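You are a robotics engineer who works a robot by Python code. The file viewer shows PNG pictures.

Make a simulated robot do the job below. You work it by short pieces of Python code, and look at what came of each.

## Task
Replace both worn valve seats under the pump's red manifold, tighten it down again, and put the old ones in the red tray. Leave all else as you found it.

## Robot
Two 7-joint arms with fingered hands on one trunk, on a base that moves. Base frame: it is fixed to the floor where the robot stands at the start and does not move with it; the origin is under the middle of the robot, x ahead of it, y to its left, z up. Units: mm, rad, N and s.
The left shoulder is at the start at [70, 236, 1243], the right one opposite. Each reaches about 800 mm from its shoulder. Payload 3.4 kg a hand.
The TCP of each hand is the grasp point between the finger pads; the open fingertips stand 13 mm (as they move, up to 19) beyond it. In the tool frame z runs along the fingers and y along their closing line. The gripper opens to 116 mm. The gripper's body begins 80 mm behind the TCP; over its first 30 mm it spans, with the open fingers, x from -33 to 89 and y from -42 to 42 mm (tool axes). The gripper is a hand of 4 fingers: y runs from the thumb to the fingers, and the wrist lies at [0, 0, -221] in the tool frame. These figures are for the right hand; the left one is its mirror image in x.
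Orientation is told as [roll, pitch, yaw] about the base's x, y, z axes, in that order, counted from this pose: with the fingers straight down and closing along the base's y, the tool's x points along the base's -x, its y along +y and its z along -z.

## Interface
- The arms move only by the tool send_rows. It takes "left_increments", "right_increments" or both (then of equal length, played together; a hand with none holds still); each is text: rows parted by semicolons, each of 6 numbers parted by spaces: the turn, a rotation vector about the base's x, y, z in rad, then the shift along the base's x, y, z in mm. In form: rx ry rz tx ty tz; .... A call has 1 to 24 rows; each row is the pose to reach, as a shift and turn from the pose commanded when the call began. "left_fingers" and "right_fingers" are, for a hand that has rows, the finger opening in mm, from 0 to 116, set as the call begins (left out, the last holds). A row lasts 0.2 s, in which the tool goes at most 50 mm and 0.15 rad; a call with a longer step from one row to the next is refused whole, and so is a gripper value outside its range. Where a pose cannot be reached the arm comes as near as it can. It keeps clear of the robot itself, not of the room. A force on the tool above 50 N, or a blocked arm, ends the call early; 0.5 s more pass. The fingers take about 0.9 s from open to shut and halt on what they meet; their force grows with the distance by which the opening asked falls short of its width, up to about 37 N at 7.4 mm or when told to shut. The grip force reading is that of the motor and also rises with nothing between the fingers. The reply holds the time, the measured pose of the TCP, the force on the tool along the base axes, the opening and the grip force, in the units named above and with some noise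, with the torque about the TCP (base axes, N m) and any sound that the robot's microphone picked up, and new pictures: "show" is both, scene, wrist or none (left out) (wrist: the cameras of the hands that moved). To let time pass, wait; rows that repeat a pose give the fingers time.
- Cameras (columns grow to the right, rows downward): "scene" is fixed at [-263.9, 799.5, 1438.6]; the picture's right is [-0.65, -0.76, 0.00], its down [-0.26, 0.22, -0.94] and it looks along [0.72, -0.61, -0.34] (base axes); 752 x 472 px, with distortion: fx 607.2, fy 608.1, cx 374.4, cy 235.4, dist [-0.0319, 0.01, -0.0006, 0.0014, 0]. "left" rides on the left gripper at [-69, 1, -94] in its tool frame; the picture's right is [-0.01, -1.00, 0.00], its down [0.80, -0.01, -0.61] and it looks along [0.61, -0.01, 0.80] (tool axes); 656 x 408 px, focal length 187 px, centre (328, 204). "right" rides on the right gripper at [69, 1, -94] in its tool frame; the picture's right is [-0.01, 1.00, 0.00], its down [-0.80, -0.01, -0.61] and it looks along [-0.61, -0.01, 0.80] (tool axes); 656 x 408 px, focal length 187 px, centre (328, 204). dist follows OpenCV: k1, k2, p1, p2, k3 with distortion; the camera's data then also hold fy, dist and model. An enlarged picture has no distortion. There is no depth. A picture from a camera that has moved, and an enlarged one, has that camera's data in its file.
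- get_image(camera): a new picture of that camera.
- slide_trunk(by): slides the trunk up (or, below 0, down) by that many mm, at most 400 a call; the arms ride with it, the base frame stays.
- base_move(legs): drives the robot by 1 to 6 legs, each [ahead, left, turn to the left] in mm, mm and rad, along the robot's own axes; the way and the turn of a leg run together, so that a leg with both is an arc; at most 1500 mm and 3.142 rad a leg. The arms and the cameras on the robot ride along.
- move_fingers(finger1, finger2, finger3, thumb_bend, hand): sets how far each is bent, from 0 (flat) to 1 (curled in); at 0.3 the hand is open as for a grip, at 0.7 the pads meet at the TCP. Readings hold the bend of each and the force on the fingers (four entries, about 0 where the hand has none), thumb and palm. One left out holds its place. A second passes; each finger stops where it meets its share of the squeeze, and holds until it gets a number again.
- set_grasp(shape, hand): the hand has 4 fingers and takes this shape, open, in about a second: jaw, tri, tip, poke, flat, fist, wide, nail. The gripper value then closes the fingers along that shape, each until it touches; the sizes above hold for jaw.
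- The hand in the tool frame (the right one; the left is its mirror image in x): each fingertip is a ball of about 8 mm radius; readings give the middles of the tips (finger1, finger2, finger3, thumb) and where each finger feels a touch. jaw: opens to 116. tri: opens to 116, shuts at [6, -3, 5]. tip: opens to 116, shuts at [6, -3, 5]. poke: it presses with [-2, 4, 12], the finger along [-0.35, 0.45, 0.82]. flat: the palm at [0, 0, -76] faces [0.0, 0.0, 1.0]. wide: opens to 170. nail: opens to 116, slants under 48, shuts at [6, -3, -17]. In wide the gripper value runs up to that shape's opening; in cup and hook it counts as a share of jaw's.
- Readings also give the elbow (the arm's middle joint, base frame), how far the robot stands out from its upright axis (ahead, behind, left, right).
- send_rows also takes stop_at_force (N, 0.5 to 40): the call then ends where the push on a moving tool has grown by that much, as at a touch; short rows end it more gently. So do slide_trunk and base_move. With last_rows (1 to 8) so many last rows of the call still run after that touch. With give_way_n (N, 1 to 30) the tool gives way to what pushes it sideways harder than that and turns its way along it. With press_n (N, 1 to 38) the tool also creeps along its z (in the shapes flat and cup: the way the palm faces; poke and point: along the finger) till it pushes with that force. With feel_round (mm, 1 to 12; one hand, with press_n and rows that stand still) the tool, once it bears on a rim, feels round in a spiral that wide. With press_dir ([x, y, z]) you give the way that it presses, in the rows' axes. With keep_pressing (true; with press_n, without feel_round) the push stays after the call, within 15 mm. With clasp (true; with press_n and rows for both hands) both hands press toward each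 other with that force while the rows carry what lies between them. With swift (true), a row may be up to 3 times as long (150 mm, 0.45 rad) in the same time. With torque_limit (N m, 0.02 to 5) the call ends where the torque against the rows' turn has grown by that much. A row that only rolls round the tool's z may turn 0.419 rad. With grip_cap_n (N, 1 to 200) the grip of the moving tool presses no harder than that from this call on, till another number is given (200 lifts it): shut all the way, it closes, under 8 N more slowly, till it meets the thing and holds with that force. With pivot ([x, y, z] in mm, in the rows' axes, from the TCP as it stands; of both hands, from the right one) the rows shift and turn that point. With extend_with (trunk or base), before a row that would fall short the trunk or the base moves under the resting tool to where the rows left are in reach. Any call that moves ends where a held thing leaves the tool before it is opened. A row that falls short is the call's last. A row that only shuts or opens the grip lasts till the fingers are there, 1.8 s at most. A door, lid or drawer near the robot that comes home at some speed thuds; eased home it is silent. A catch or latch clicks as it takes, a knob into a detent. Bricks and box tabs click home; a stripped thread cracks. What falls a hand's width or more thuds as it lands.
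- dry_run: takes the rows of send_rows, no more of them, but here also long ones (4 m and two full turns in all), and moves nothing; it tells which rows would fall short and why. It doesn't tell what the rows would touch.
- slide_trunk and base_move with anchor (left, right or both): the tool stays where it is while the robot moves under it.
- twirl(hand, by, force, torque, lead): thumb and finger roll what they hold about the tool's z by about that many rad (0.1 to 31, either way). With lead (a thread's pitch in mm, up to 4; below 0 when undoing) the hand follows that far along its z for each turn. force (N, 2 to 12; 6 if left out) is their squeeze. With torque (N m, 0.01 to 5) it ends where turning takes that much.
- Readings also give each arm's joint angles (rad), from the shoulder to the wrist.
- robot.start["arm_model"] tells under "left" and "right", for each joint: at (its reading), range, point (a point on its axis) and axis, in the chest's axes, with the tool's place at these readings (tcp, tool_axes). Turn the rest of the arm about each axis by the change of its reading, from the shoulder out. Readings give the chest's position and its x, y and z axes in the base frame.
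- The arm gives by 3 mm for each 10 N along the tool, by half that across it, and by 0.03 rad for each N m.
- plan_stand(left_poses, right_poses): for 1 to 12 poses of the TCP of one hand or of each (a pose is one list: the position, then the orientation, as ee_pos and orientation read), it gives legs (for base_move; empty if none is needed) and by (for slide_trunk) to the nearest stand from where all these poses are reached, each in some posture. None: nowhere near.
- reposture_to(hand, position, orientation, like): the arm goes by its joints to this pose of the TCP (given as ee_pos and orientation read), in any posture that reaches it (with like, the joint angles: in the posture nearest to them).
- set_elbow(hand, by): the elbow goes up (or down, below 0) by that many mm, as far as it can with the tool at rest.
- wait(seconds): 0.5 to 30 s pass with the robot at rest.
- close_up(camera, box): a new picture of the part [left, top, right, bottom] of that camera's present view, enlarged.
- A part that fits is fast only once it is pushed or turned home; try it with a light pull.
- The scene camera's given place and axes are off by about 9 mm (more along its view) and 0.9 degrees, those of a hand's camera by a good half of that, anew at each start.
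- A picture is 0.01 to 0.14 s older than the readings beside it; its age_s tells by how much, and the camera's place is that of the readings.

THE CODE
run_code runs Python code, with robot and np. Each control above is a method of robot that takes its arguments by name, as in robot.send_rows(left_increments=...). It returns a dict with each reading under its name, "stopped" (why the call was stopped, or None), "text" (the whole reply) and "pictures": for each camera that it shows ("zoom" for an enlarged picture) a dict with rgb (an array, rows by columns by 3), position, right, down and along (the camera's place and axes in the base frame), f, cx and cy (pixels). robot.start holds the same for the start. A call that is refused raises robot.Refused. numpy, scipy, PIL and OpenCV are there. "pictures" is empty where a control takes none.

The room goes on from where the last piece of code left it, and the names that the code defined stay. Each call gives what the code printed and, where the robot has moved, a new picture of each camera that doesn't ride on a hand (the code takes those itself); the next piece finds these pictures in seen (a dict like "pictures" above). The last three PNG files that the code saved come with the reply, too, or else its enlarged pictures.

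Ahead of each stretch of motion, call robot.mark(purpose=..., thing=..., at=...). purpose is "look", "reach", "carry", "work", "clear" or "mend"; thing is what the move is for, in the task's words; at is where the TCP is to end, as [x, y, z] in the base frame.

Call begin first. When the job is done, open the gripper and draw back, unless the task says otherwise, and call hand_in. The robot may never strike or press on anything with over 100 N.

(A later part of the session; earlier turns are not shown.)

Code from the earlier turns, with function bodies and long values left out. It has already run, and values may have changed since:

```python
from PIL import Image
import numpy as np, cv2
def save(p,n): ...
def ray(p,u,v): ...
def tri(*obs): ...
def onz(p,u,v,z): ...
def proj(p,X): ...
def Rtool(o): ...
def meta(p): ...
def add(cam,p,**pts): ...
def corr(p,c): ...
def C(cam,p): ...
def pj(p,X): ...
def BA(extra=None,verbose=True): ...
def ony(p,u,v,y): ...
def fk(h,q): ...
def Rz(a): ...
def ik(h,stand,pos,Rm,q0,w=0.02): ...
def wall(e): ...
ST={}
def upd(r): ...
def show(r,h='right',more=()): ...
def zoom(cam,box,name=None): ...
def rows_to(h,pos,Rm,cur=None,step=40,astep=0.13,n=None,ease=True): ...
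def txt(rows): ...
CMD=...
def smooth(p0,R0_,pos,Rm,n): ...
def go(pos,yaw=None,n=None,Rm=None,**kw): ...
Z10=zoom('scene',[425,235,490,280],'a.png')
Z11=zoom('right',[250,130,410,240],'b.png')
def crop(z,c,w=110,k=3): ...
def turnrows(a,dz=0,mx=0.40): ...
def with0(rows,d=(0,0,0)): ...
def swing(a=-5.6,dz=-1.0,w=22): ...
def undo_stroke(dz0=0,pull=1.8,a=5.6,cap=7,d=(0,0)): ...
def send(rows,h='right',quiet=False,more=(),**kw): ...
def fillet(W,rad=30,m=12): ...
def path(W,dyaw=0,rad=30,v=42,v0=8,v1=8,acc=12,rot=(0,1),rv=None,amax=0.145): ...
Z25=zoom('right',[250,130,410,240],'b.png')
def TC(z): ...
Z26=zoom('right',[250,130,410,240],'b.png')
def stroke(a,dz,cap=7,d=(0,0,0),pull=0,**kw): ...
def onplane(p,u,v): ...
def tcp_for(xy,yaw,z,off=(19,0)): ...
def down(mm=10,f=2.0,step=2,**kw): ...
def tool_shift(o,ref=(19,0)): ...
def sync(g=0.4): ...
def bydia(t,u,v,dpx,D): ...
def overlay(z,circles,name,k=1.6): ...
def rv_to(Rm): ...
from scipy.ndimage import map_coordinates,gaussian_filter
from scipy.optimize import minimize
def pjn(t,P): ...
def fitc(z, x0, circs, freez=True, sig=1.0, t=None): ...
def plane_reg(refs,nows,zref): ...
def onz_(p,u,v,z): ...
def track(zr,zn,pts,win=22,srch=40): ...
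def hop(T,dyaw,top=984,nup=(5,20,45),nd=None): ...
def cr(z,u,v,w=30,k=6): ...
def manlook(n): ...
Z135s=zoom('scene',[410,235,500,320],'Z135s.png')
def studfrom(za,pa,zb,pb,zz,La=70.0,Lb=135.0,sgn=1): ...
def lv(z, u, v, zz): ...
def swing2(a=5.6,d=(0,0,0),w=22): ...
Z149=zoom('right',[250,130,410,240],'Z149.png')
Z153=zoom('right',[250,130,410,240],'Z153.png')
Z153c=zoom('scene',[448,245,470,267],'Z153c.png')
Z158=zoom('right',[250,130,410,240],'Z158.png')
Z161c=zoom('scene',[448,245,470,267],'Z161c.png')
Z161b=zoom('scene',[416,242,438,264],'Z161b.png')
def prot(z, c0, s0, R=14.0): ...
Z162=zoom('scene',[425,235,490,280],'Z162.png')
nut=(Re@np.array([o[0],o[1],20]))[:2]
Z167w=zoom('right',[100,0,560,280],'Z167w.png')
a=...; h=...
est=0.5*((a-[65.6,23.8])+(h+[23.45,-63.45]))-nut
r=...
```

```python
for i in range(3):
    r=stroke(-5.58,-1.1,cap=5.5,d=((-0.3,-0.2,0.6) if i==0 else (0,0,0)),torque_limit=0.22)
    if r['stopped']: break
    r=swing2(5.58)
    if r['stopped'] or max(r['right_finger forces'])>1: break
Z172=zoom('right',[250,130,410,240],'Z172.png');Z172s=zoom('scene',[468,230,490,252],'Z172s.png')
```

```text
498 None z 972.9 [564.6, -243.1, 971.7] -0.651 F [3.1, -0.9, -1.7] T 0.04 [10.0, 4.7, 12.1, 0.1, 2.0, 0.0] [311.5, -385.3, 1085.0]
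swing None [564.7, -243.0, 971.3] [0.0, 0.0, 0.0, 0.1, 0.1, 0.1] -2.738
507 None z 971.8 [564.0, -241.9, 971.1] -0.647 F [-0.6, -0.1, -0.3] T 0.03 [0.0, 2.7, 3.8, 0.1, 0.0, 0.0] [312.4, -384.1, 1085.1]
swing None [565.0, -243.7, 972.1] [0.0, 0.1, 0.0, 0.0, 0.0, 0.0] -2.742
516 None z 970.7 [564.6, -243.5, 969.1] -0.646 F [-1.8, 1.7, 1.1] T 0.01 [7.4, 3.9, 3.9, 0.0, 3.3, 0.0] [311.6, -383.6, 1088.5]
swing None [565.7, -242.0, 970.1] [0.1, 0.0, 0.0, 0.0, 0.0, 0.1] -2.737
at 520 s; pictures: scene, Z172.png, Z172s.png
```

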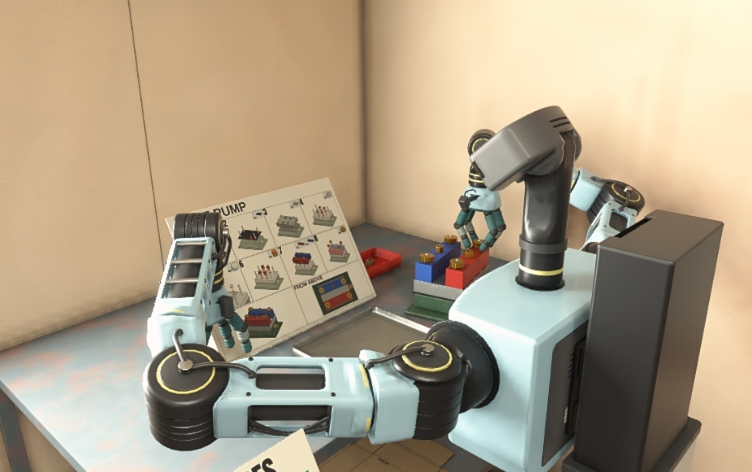

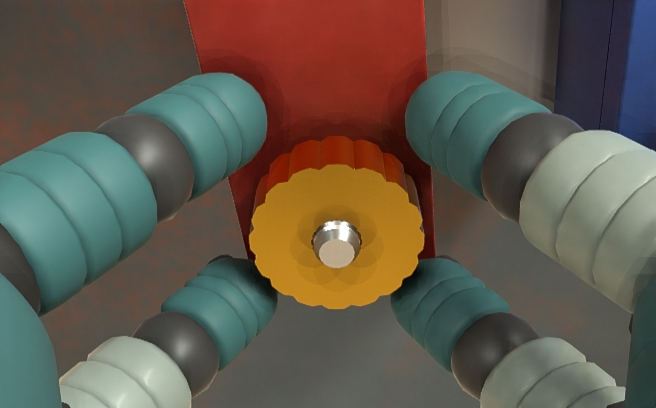

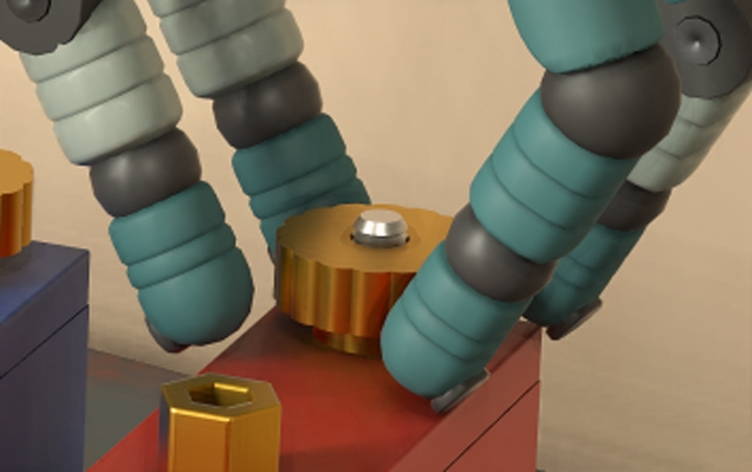

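```python
A=np.cumsum([0.22,0.4,0.4,0.4,0.4,0.4,0.4,0.4,0.4,0.3,0.24,0.2,0.16]+[0.13]*10);print(A[-1],len(A))
d=CMD['right'][1]@np.array([-0.2,0.3,0])
rw=[np.r_[0,0,0,d[:2],0.3]]+[np.r_[0,0,-a,d[:2],0.3-0.15*a] for a in A]
r=send(rw,right_fingers=0,grip_cap_n=7,torque_limit=0.25,more=('finger forces','fingertips','joint angles'))
Z173=zoom('right',[250,130,410,240],'Z173.png');Z173s=zoom('scene',[468,230,490,252],'Z173s.png')
```

```text
5.619999999999998 23
clock=524.9; stopped=stopped in row 17 (right hand): the torque grew by the amount asked; the commanded pose is now the measured one; ee_pos=[564.9, -249.1, 972.6]; orientation=[-0.002, 0.011, 0.369]; contact_force=[-0.1, -8.5, -0.5]; wrist_torque=[-0.06, 0.1, 0.06]; grip_width=0.0; gripper_force=6.8; finger forces=[20.3, 0.1, 0.1, 0.1, 0.0, 0.1]; fingertips=[[20.2, 4.5, 2.7], [-19.0, -1.8, 1.3], [-18.9, -16.0, 6.6], [19.0, -10.3, 5.6]]; joint angles=[2.353, 1.312, -1.929, 1.81, -1.286, 1.922, 1.801]
   >> ['stopped in row 17 (right hand): the torque grew by the amount asked; the commanded pose is now the measured one']
at 525 s; pictures: scene, Z173.png, Z173s.png
```

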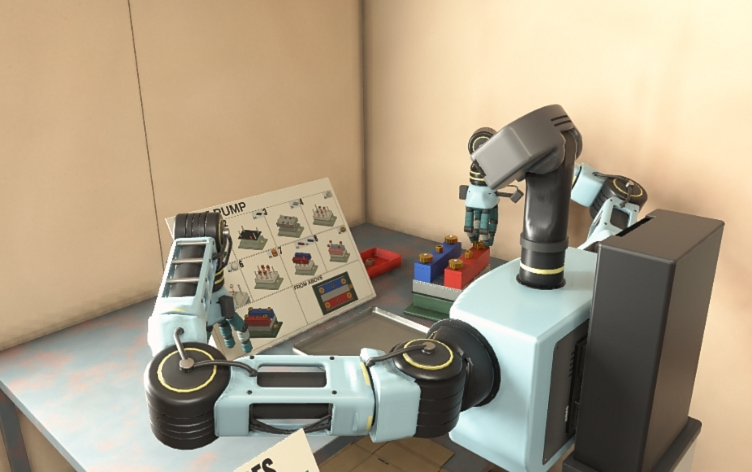

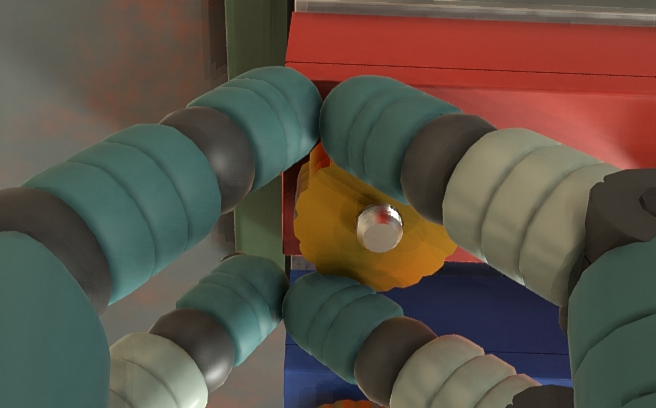

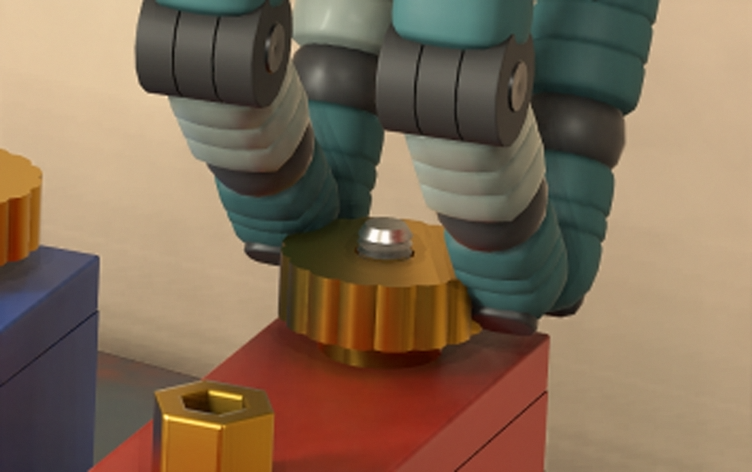

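```python
robot.mark(purpose='mend',thing='second thumb nut',at=[563,-243.5,971])
d=CMD['right'][1]@np.array([0.5,6.0,0])
r=send([np.r_[0,0,0,d[:2]*k,z] for k,z in ((0.45,-0.3),(0.9,-1.0),(1,-1.3))],right_fingers=28,more=('finger forces','fingertips'))
Z174=zoom('right',[250,130,410,240],'Z174.png');Z174s=zoom('scene',[468,230,490,252],'Z174s.png')
Z174p=zoom('scene',[410,235,500,320])
A_=Z135s['rgb'].astype(float);B_=Z174p['rgb'].astype(float)
Image.fromarray(np.dstack([A_.mean(2),B_.mean(2),B_.mean(2)]).astype(np.uint8)).save('d.png')
```

```text
clock=526.2; stopped=None; ee_pos=[562.3, -237.5, 973.7]; orientation=[-0.005, 0.006, 0.37]; contact_force=[-0.4, -0.1, -0.2]; wrist_torque=[0.02, 0.0, 0.03]; grip_width=33.1; gripper_force=0.1; finger forces=[0.0, 0.1, 0.0, 0.1, 0.0, 0.1]; fingertips=[[18.7, 30.7, 4.8], [-18.5, 35.0, 5.2], [-18.2, -21.5, 5.2], [18.0, -22.2, 5.2]]
at 526 s; pictures: scene, Z174.png, Z174s.png, d.png
```

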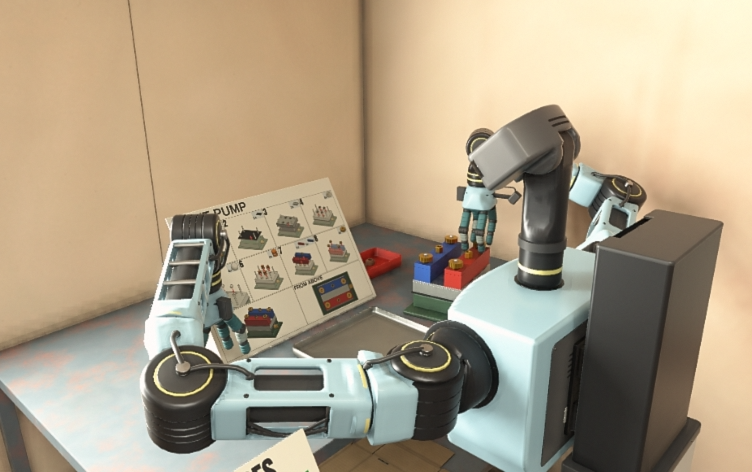

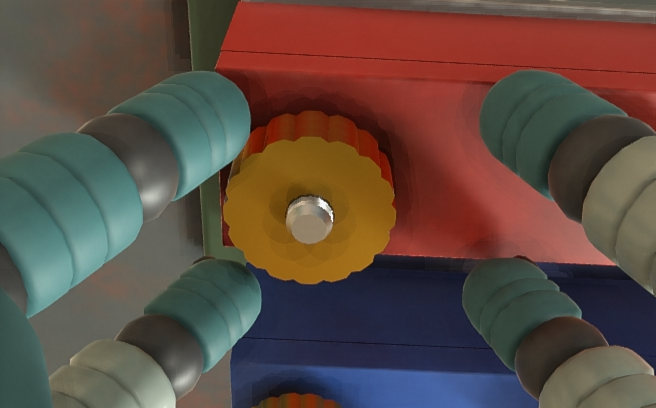

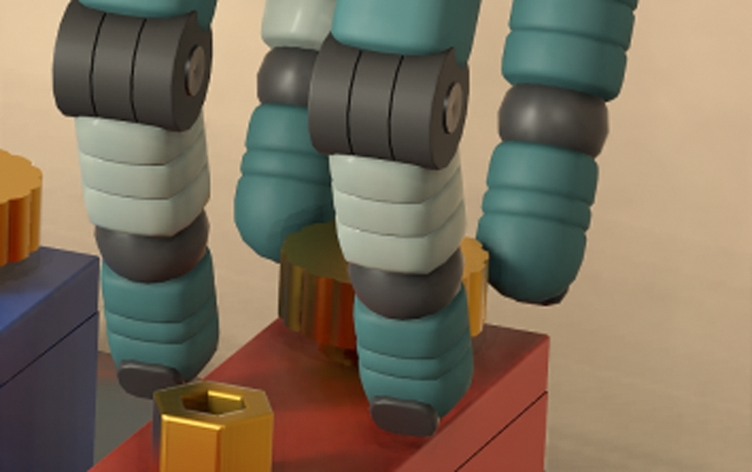

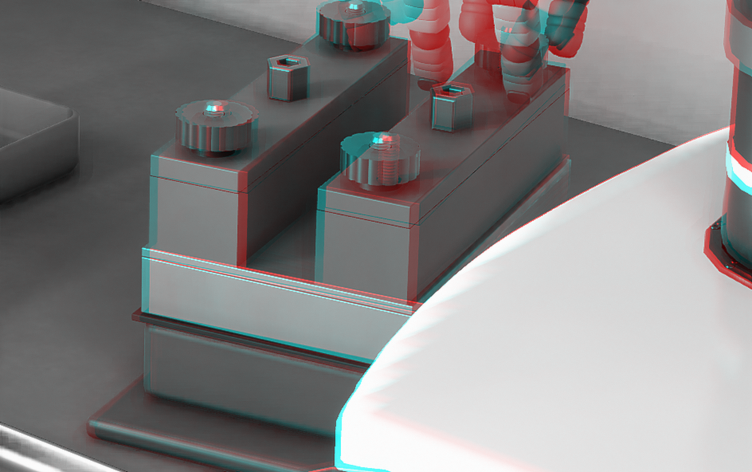

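```python
def prot2(z,s0,c0=-4.1,arcs=((0,360),),cam='scene',zs=969.6):
    c=C(cam,z) if cam=='scene' else TC(z);im=z['rgb'].astype(float);sg=1 if cam=='scene' else -1
    gx=np.stack([gaussian_filter(im[...,k],1.0,order=(0,1)) for k in range(3)]);gy=np.stack([gaussian_filter(im[...,k],1.0,order=(1,0)) for k in range(3)])
    a=np.linspace(0,2*np.pi,540)
    def sc(q,m=None):
        tg=np.gradient(q,axis=0);nr=np.c_[tg[:,1],-tg[:,0]];nr/=np.linalg.norm(nr,axis=1)[:,None]
        g=np.array([map_coordinates(gx[k],q[:,::-1].T,order=1)*nr[:,0]+map_coordinates(gy[k],q[:,::-1].T,order=1)*nr[:,1] for k in range(3)])
        v=np.sqrt(np.linalg.norm(g,axis=0));return v.mean() if m is None else v[m].mean()
    P=onz_(c,*s0,zs);rt=np.array([-0.77,-0.64]) if cam=='scene' else np.array([0,1.])
    def circ(x,r): return pjn(c,np.c_[P[0]+x[0]*rt[0]+r*np.cos(a),P[1]+x[0]*rt[1]+r*np.sin(a),np.full_like(a,P[2]+sg*x[1])])
    best=None
    for i in range(12):
        x0=np.r_[np.random.normal(0,.15,2),2.95]
        s=minimize(lambda x:-sc(circ(x,x[2])),x0,method='Nelder-Mead',options=dict(initial_simplex=x0+np.r_[np.zeros((1,3)),np.eye(3)*.15]))
        if best is None or s.fun<best.fun: best=s
    st=best.x;best=None
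    q0=circ([st[0],st[1]+c0],14.7);cc=q0.mean(0);ang=np.degrees(np.arctan2(-(q0[:,1]-cc[1])/np.ptp(q0[:,1]),(q0[:,0]-cc[0])/np.ptp(q0[:,0])))%360
    m=np.zeros(len(a),bool)
    for lo,hi in arcs: m|=(ang>=lo)&(ang<=hi)
    def lob(x): return x[2]-0.6*(1-np.abs(np.cos(9*(a-x[3]))))
    for ph in np.linspace(0,0.349,8,endpoint=False):
        x0=np.r_[st[0],st[1]+c0,15.0,ph]
        s=minimize(lambda x:-sc(circ(x,lob(x)),m),x0,method='Nelder-Mead',options=dict(initial_simplex=x0+np.r_[np.zeros((1,4)),np.diag([.15,.15,.15,.03])],xatol=.003,fatol=1e-4,maxiter=2000))
        if best is None or s.fun<best.fun: best=s
    x=best.x;return dict(stud=st.round(2).tolist(),nut=x.round(2).tolist(),prot=round(float(st[1]-x[1]),2),phase=round(float(x[3]%0.34907),3),sc=round(float(-best.fun),2))
Z175a=zoom('scene',[446,245,468,267],'Z175a.png');Z175b=zoom('scene',[414,242,436,264],'Z175b.png');Z175c=zoom('scene',[440,229,462,251],'Z175c.png')
print('B scene',prot2(Z173s,(385,225),arcs=((70,300),)))
print('A 153',prot2(Z153c,(348,286)));print('A 161',prot2(Z161c,(348,286)));print('A 149',prot2(Z149c,(352,285),-3.8));print('blue',prot2(Z161b,(373,246)))
print('A orig',prot2(Z10,(375,250),arcs=((40,290),)));print('A now same zoom',prot2(Z162,(372,253),arcs=((40,290),)))
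print('hand B',prot2(Z174,(309,227),cam='right',zs=3.5));print('hand A',prot2(Z158,(324,243),cam='right',zs=0.7),prot2(Z153,(341,230),cam='right',zs=1.2),prot2(Z149,(332,245),-3.8,cam='right',zs=0.7))
```

```text
B scene {'stud': [0.05, 0.3, 2.95], 'nut': [0.32, -4.05, 15.2, 0.12], 'prot': 4.35, 'phase': 0.124, 'sc': 3.29}
A 153 {'stud': [-0.07, 0.29, 2.94], 'nut': [-0.06, -3.96, 15.02, 0.06], 'prot': 4.25, 'phase': 0.057, 'sc': 5.1}
A 161 {'stud': [-0.04, 0.29, 2.96], 'nut': [-0.05, -4.01, 15.01, 0.27], 'prot': 4.3, 'phase': 0.265, 'sc': 4.52}
Traceback (most recent call last):
  File "code201", line 28, in <module>
    print('A 153',prot2(Z153c,(348,286)));print('A 161',prot2(Z161c,(348,286)));print('A 149',prot2(Z149c,(352,285),-3.8));print('blue',prot2(Z161b,(373,246)))
                                                                                                    ^^^^^
NameError: name 'Z149c' is not defined
at 526 s; pictures: Z175a.png, Z175b.png, Z175c.png
```

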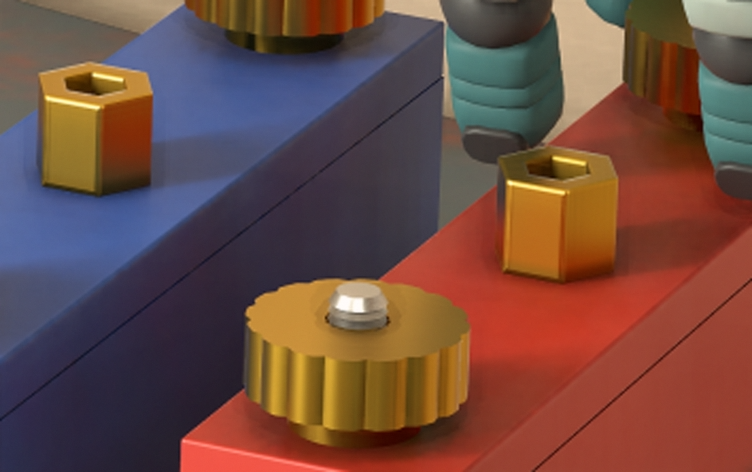

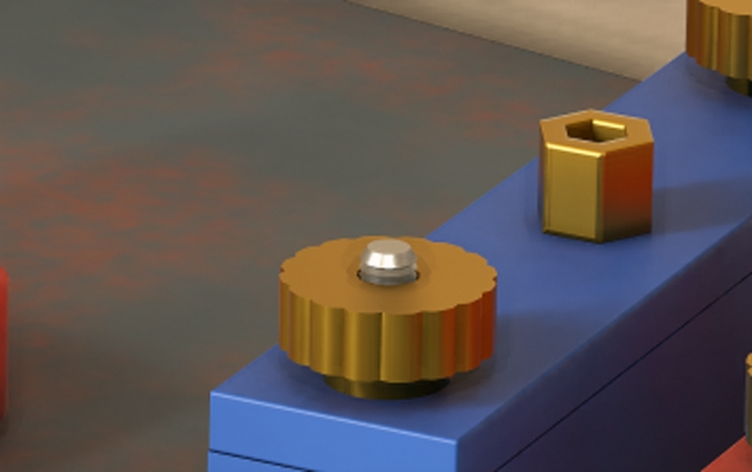

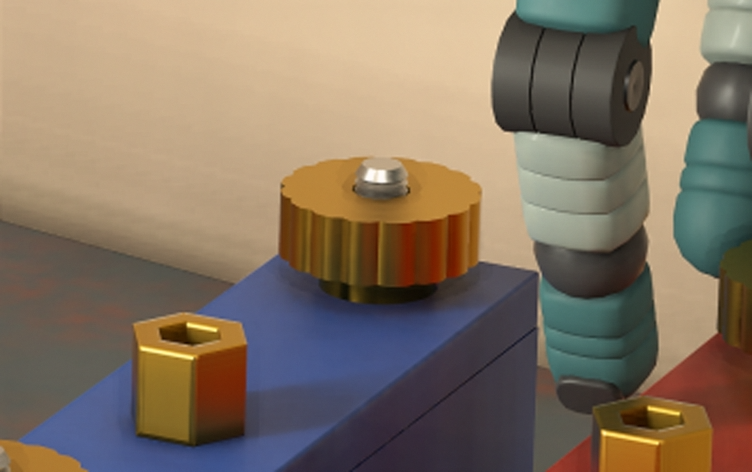

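```python
print('A now',prot2(Z175a,(358,290)));print('blueA',prot2(Z175b,(389,247)));print('blueB',prot2(Z175c,(382,164)))
print('B before last stroke',prot2(Z172s,(380,217),-3.2,arcs=((70,280),)))
print('A orig',prot2(Z10,(375,250),arcs=((40,290),)));print('A now same zoom',prot2(Z162,(372,253),arcs=((40,290),)))
print('hand B',prot2(Z174,(309,227),cam='right',zs=3.5),prot2(Z172,(336,253),-3.2,cam='right',zs=0.7));print('hand A',prot2(Z158,(324,243),cam='right',zs=0.7),prot2(Z153,(341,230),cam='right',zs=1.2),prot2(Z149,(332,245),-3.8,cam='right',zs=0.7))
Image.fromarray(Z11['rgb']).save('a.png');Image.fromarray(Z26['rgb']).save('b.png');Image.fromarray(Z25['rgb']).save('c.png')
```

```text
A now {'stud': [0.0, 0.09, 2.96], 'nut': [0.01, -4.25, 15.04, 0.25], 'prot': 4.33, 'phase': 0.253, 'sc': 4.34}
blueA {'stud': [-0.08, 0.09, 2.95], 'nut': [-0.11, -4.03, 15.0, 0.18], 'prot': 4.13, 'phase': 0.179, 'sc': 4.24}
blueB {'stud': [-0.07, 0.09, 2.9], 'nut': [-0.02, -4.01, 15.0, 0.18], 'prot': 4.09, 'phase': 0.184, 'sc': 4.61}
B before last stroke {'stud': [0.05, 0.22, 2.94], 'nut': [-0.22, -3.22, 14.96, 0.15], 'prot': 3.44, 'phase': 0.147, 'sc': 3.85}
A orig {'stud': [0.07, -0.24, 2.94], 'nut': [0.12, -4.42, 15.06, 0.22], 'prot': 4.18, 'phase': 0.216, 'sc': 5.35}
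A now same zoom {'stud': [0.07, 0.26, 2.96], 'nut': [0.09, -4.11, 15.08, 0.26], 'prot': 4.37, 'phase': 0.263, 'sc': 5.2}
hand B {'stud': [-0.02, 0.64, 2.98], 'nut': [-0.07, -3.56, 15.0, 0.34], 'prot': 4.19, 'phase': 0.337, 'sc': 4.08} {'stud': [0.05, 0.1, 2.96], 'nut': [0.1, -3.31, 15.05, 0.21], 'prot': 3.41, 'phase': 0.213, 'sc': 5.14}
hand A {'stud': [0.13, -0.11, 2.96], 'nut': [0.26, -4.26, 14.97, 0.23], 'prot': 4.15, 'phase': 0.225, 'sc': 5.94} {'stud': [-0.02, -0.03, 2.94], 'nut': [0.1, -4.2, 14.92, 0.2], 'prot': 4.17, 'phase': 0.203, 'sc': 5.6} {'stud': [-0.15, -0.17, 2.97], 'nut': [-0.11, -4.15, 15.05, 0.23], 'prot': 3.98, 'phase': 0.226, 'sc': 5.74}
at 526 s; pictures: a.png, b.png, c.png
```

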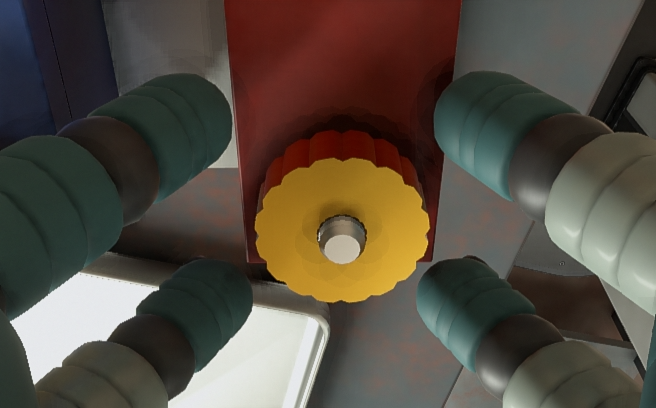

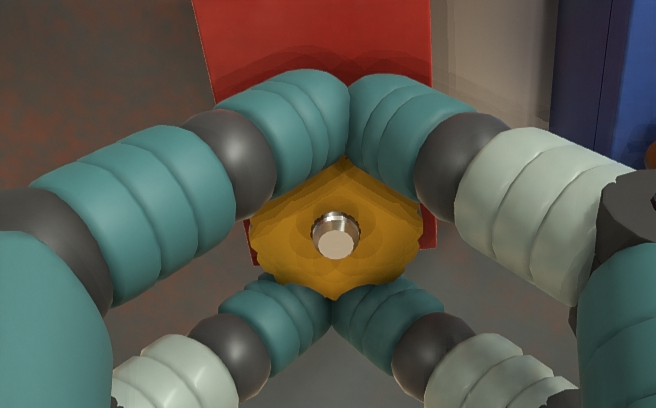

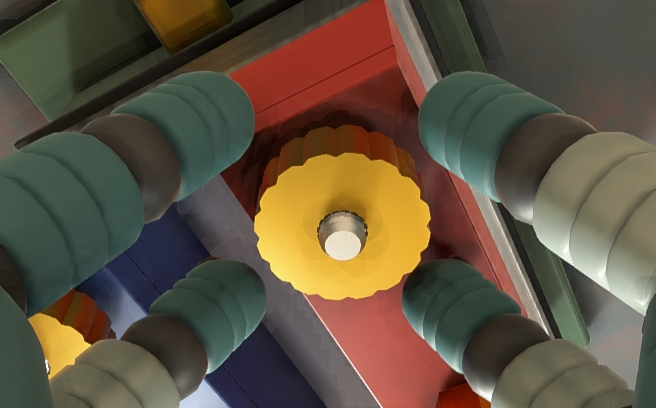

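```python
print('A orig hand',prot2(Z11,(342,248),cam='right',zs=0.3));print('B orig hand',prot2(Z25,(343,245),cam='right',zs=0.3))
print('B now hand',prot2(Z174,(309,227),cam='right',zs=2.8))
print(ST['right_ee_pos'],CMD['right'][0],ST.get('trunk travel'),[ (k,ST[k]) for k in ST if 'trunk' in k])
```

```text
A orig hand {'stud': [-0.04, 0.3, 2.95], 'nut': [0.01, -3.8, 14.94, 0.05], 'prot': 4.1, 'phase': 0.05, 'sc': 5.22}
B orig hand {'stud': [-0.11, 0.12, 2.97], 'nut': [-0.05, -3.98, 15.03, 0.33], 'prot': 4.1, 'phase': 0.332, 'sc': 5.73}
B now hand {'stud': [-0.1, -1.0, 3.88], 'nut': [-0.08, -3.53, 14.89, -0.01], 'prot': 2.53, 'phase': 0.337, 'sc': 4.07}
[562.3, -237.5, 973.7] [ 562.26946764 -243.68425838  971.3       ] None [('trunk travel left (down, up)', [-531.0, 409.0])]
at 526 s; pictures: none, as the robot has not moved
```

```python
p=CMD['right'][0]
robot.mark(purpose='clear',thing='pump',at=[450,-300,1075])
rw=path([np.r_[p[:2],1050],np.r_[450,-300,1075]],rad=30,v0=5,v1=8,acc=11,v=40)
print(np.round([a[3:]+p for a in rw],1))
dr=robot.dry_run(right_increments=txt(rw))['text'];print(dr[:300])
if dr.startswith('every row'):
    r=send(rw,right_fingers=45,more=('finger forces','elbow'))
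    Z176=zoom('scene',[405,225,505,320],'Z176.png');Z176b=zoom('scene',[468,230,490,252],'Z176b.png')
    G=robot.get_image(camera='right')['pictures']['right'];save(G,'G176.png')
```

```text
[[ 562.3 -243.7  975.7]
 [ 562.3 -243.7  989.9]
 [ 562.3 -243.7 1013.9]
 [ 554.5 -247.6 1045.5]
 [ 525.5 -262.1 1058.2]
 [ 494.3 -277.8 1065.1]
 [ 471.  -289.5 1070.3]
 [ 456.2 -296.9 1073.6]
 [ 450.  -300.  1075. ]]
right hand would fall short: row 6, 7, 8, 9 (row 6: joint 1, 6 at its end (1 is at the shoulder); short by 36.0 mm and 0.0 rad; another posture of the arm reaches the last pose; with extend_with the robot looks for a place from which the rows are in reach)
right fingertips at the last pose, as now b
at 526 s; pictures: scene
```

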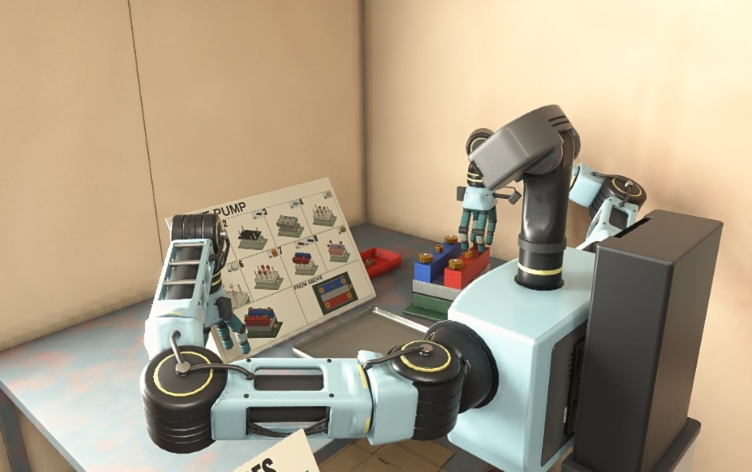

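```python
robot.mark(purpose='clear',thing='pump',at=[562,-240,1120])
r=robot.slide_trunk(by=150);upd(r);show(r,'right',('finger forces','elbow'));print(r['stopped'],r['left_ee_pos'],r['left_grip_width'])
Z176=zoom('scene',[405,225,505,320],'Z176.png');Z176b=zoom('scene',[468,230,490,252],'Z176b.png')
G=robot.get_image(camera='right')['pictures']['right'];save(G,'G176.png')
```

```text
clock=528.7; stopped=None; ee_pos=[562.4, -241.5, 1121.2]; orientation=[-0.008, 0.007, 0.37]; contact_force=[0.4, -0.5, 0.5]; wrist_torque=[0.03, -0.03, 0.0]; grip_width=26.3; gripper_force=0.0; finger forces=[0.0, 0.1, 0.0, 0.0, 0.0, 0.0]; elbow=[318.1, -383.3, 1231.3]
None [568.6, 426.7, 1073.9] 115.9
at 529 s; pictures: scene, Z176.png, Z176b.png, G176.png
```

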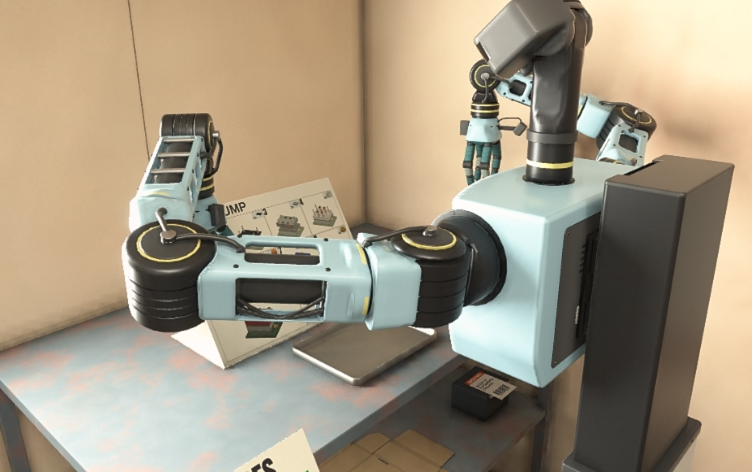

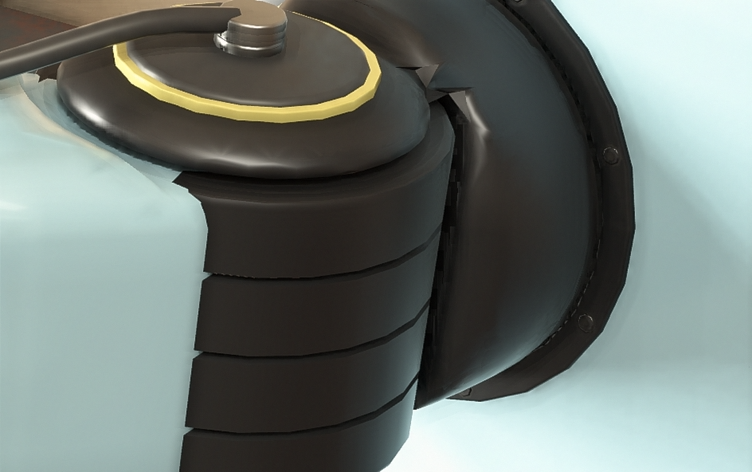

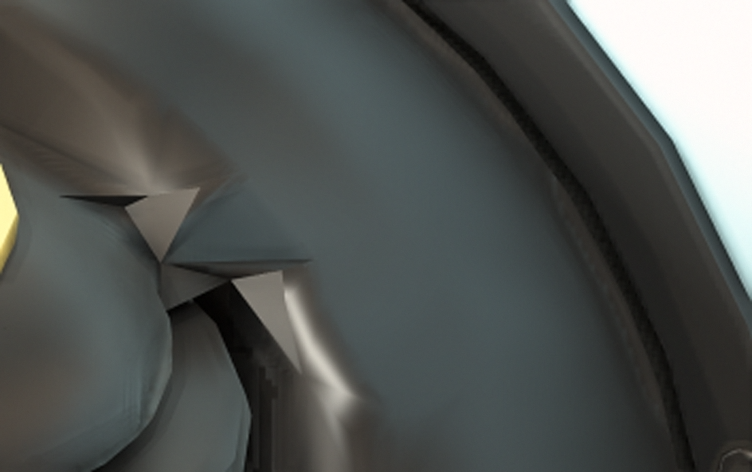

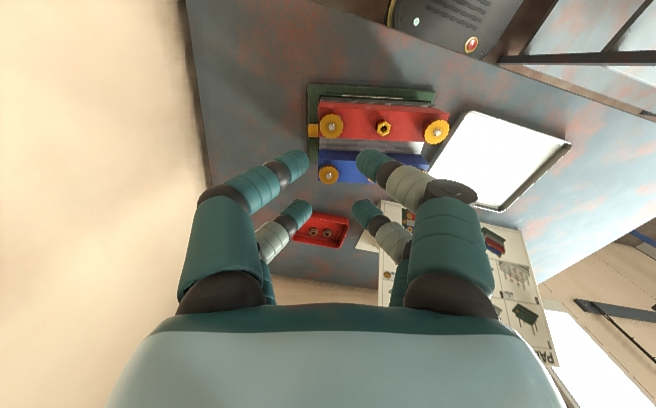

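```python
r=send([np.zeros(6)],right_fingers=116,more=('finger forces',))
Z177=zoom('right',[295,75,465,195],'Z177.png');Z177t=zoom('right',[285,205,360,255],'Z177t.png');Z177l=zoom('left',[0,0,656,408],'Z177l.png')
```

```text
clock=529.7; stopped=None; ee_pos=[562.0, -241.4, 1121.7]; orientation=[-0.007, 0.007, 0.373]; contact_force=[-0.5, 0.7, 0.6]; wrist_torque=[-0.03, -0.01, -0.03]; grip_width=114.8; gripper_force=0.0; finger forces=[0.0, 0.1, 0.0, 0.0, 0.1, 0.0]
at 530 s; pictures: scene, Z177.png, Z177t.png, Z177l.png
```

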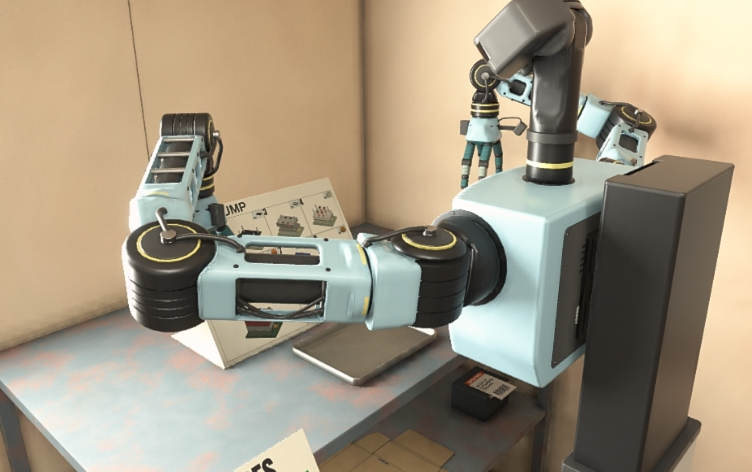

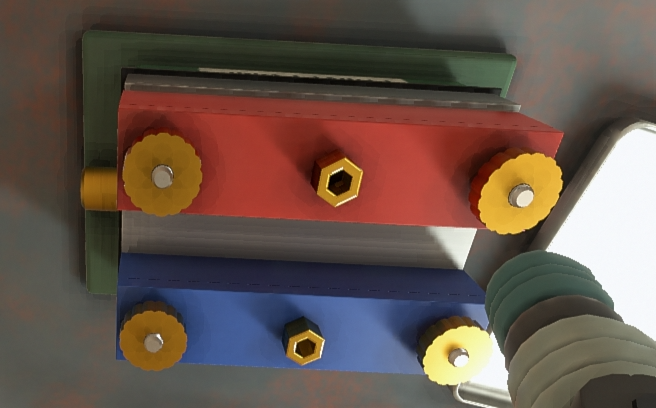

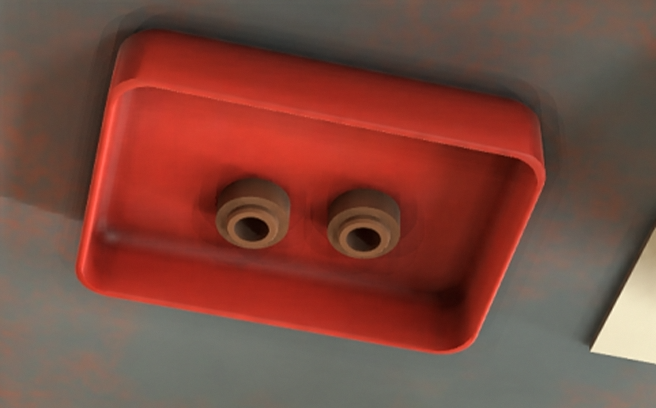

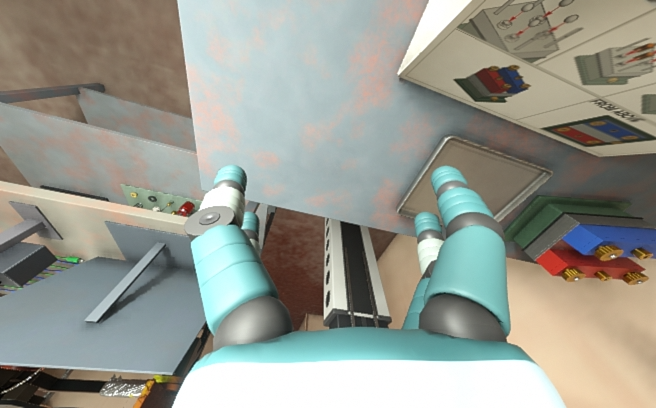

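Request:
hand_in()

```text
Handed in.
```

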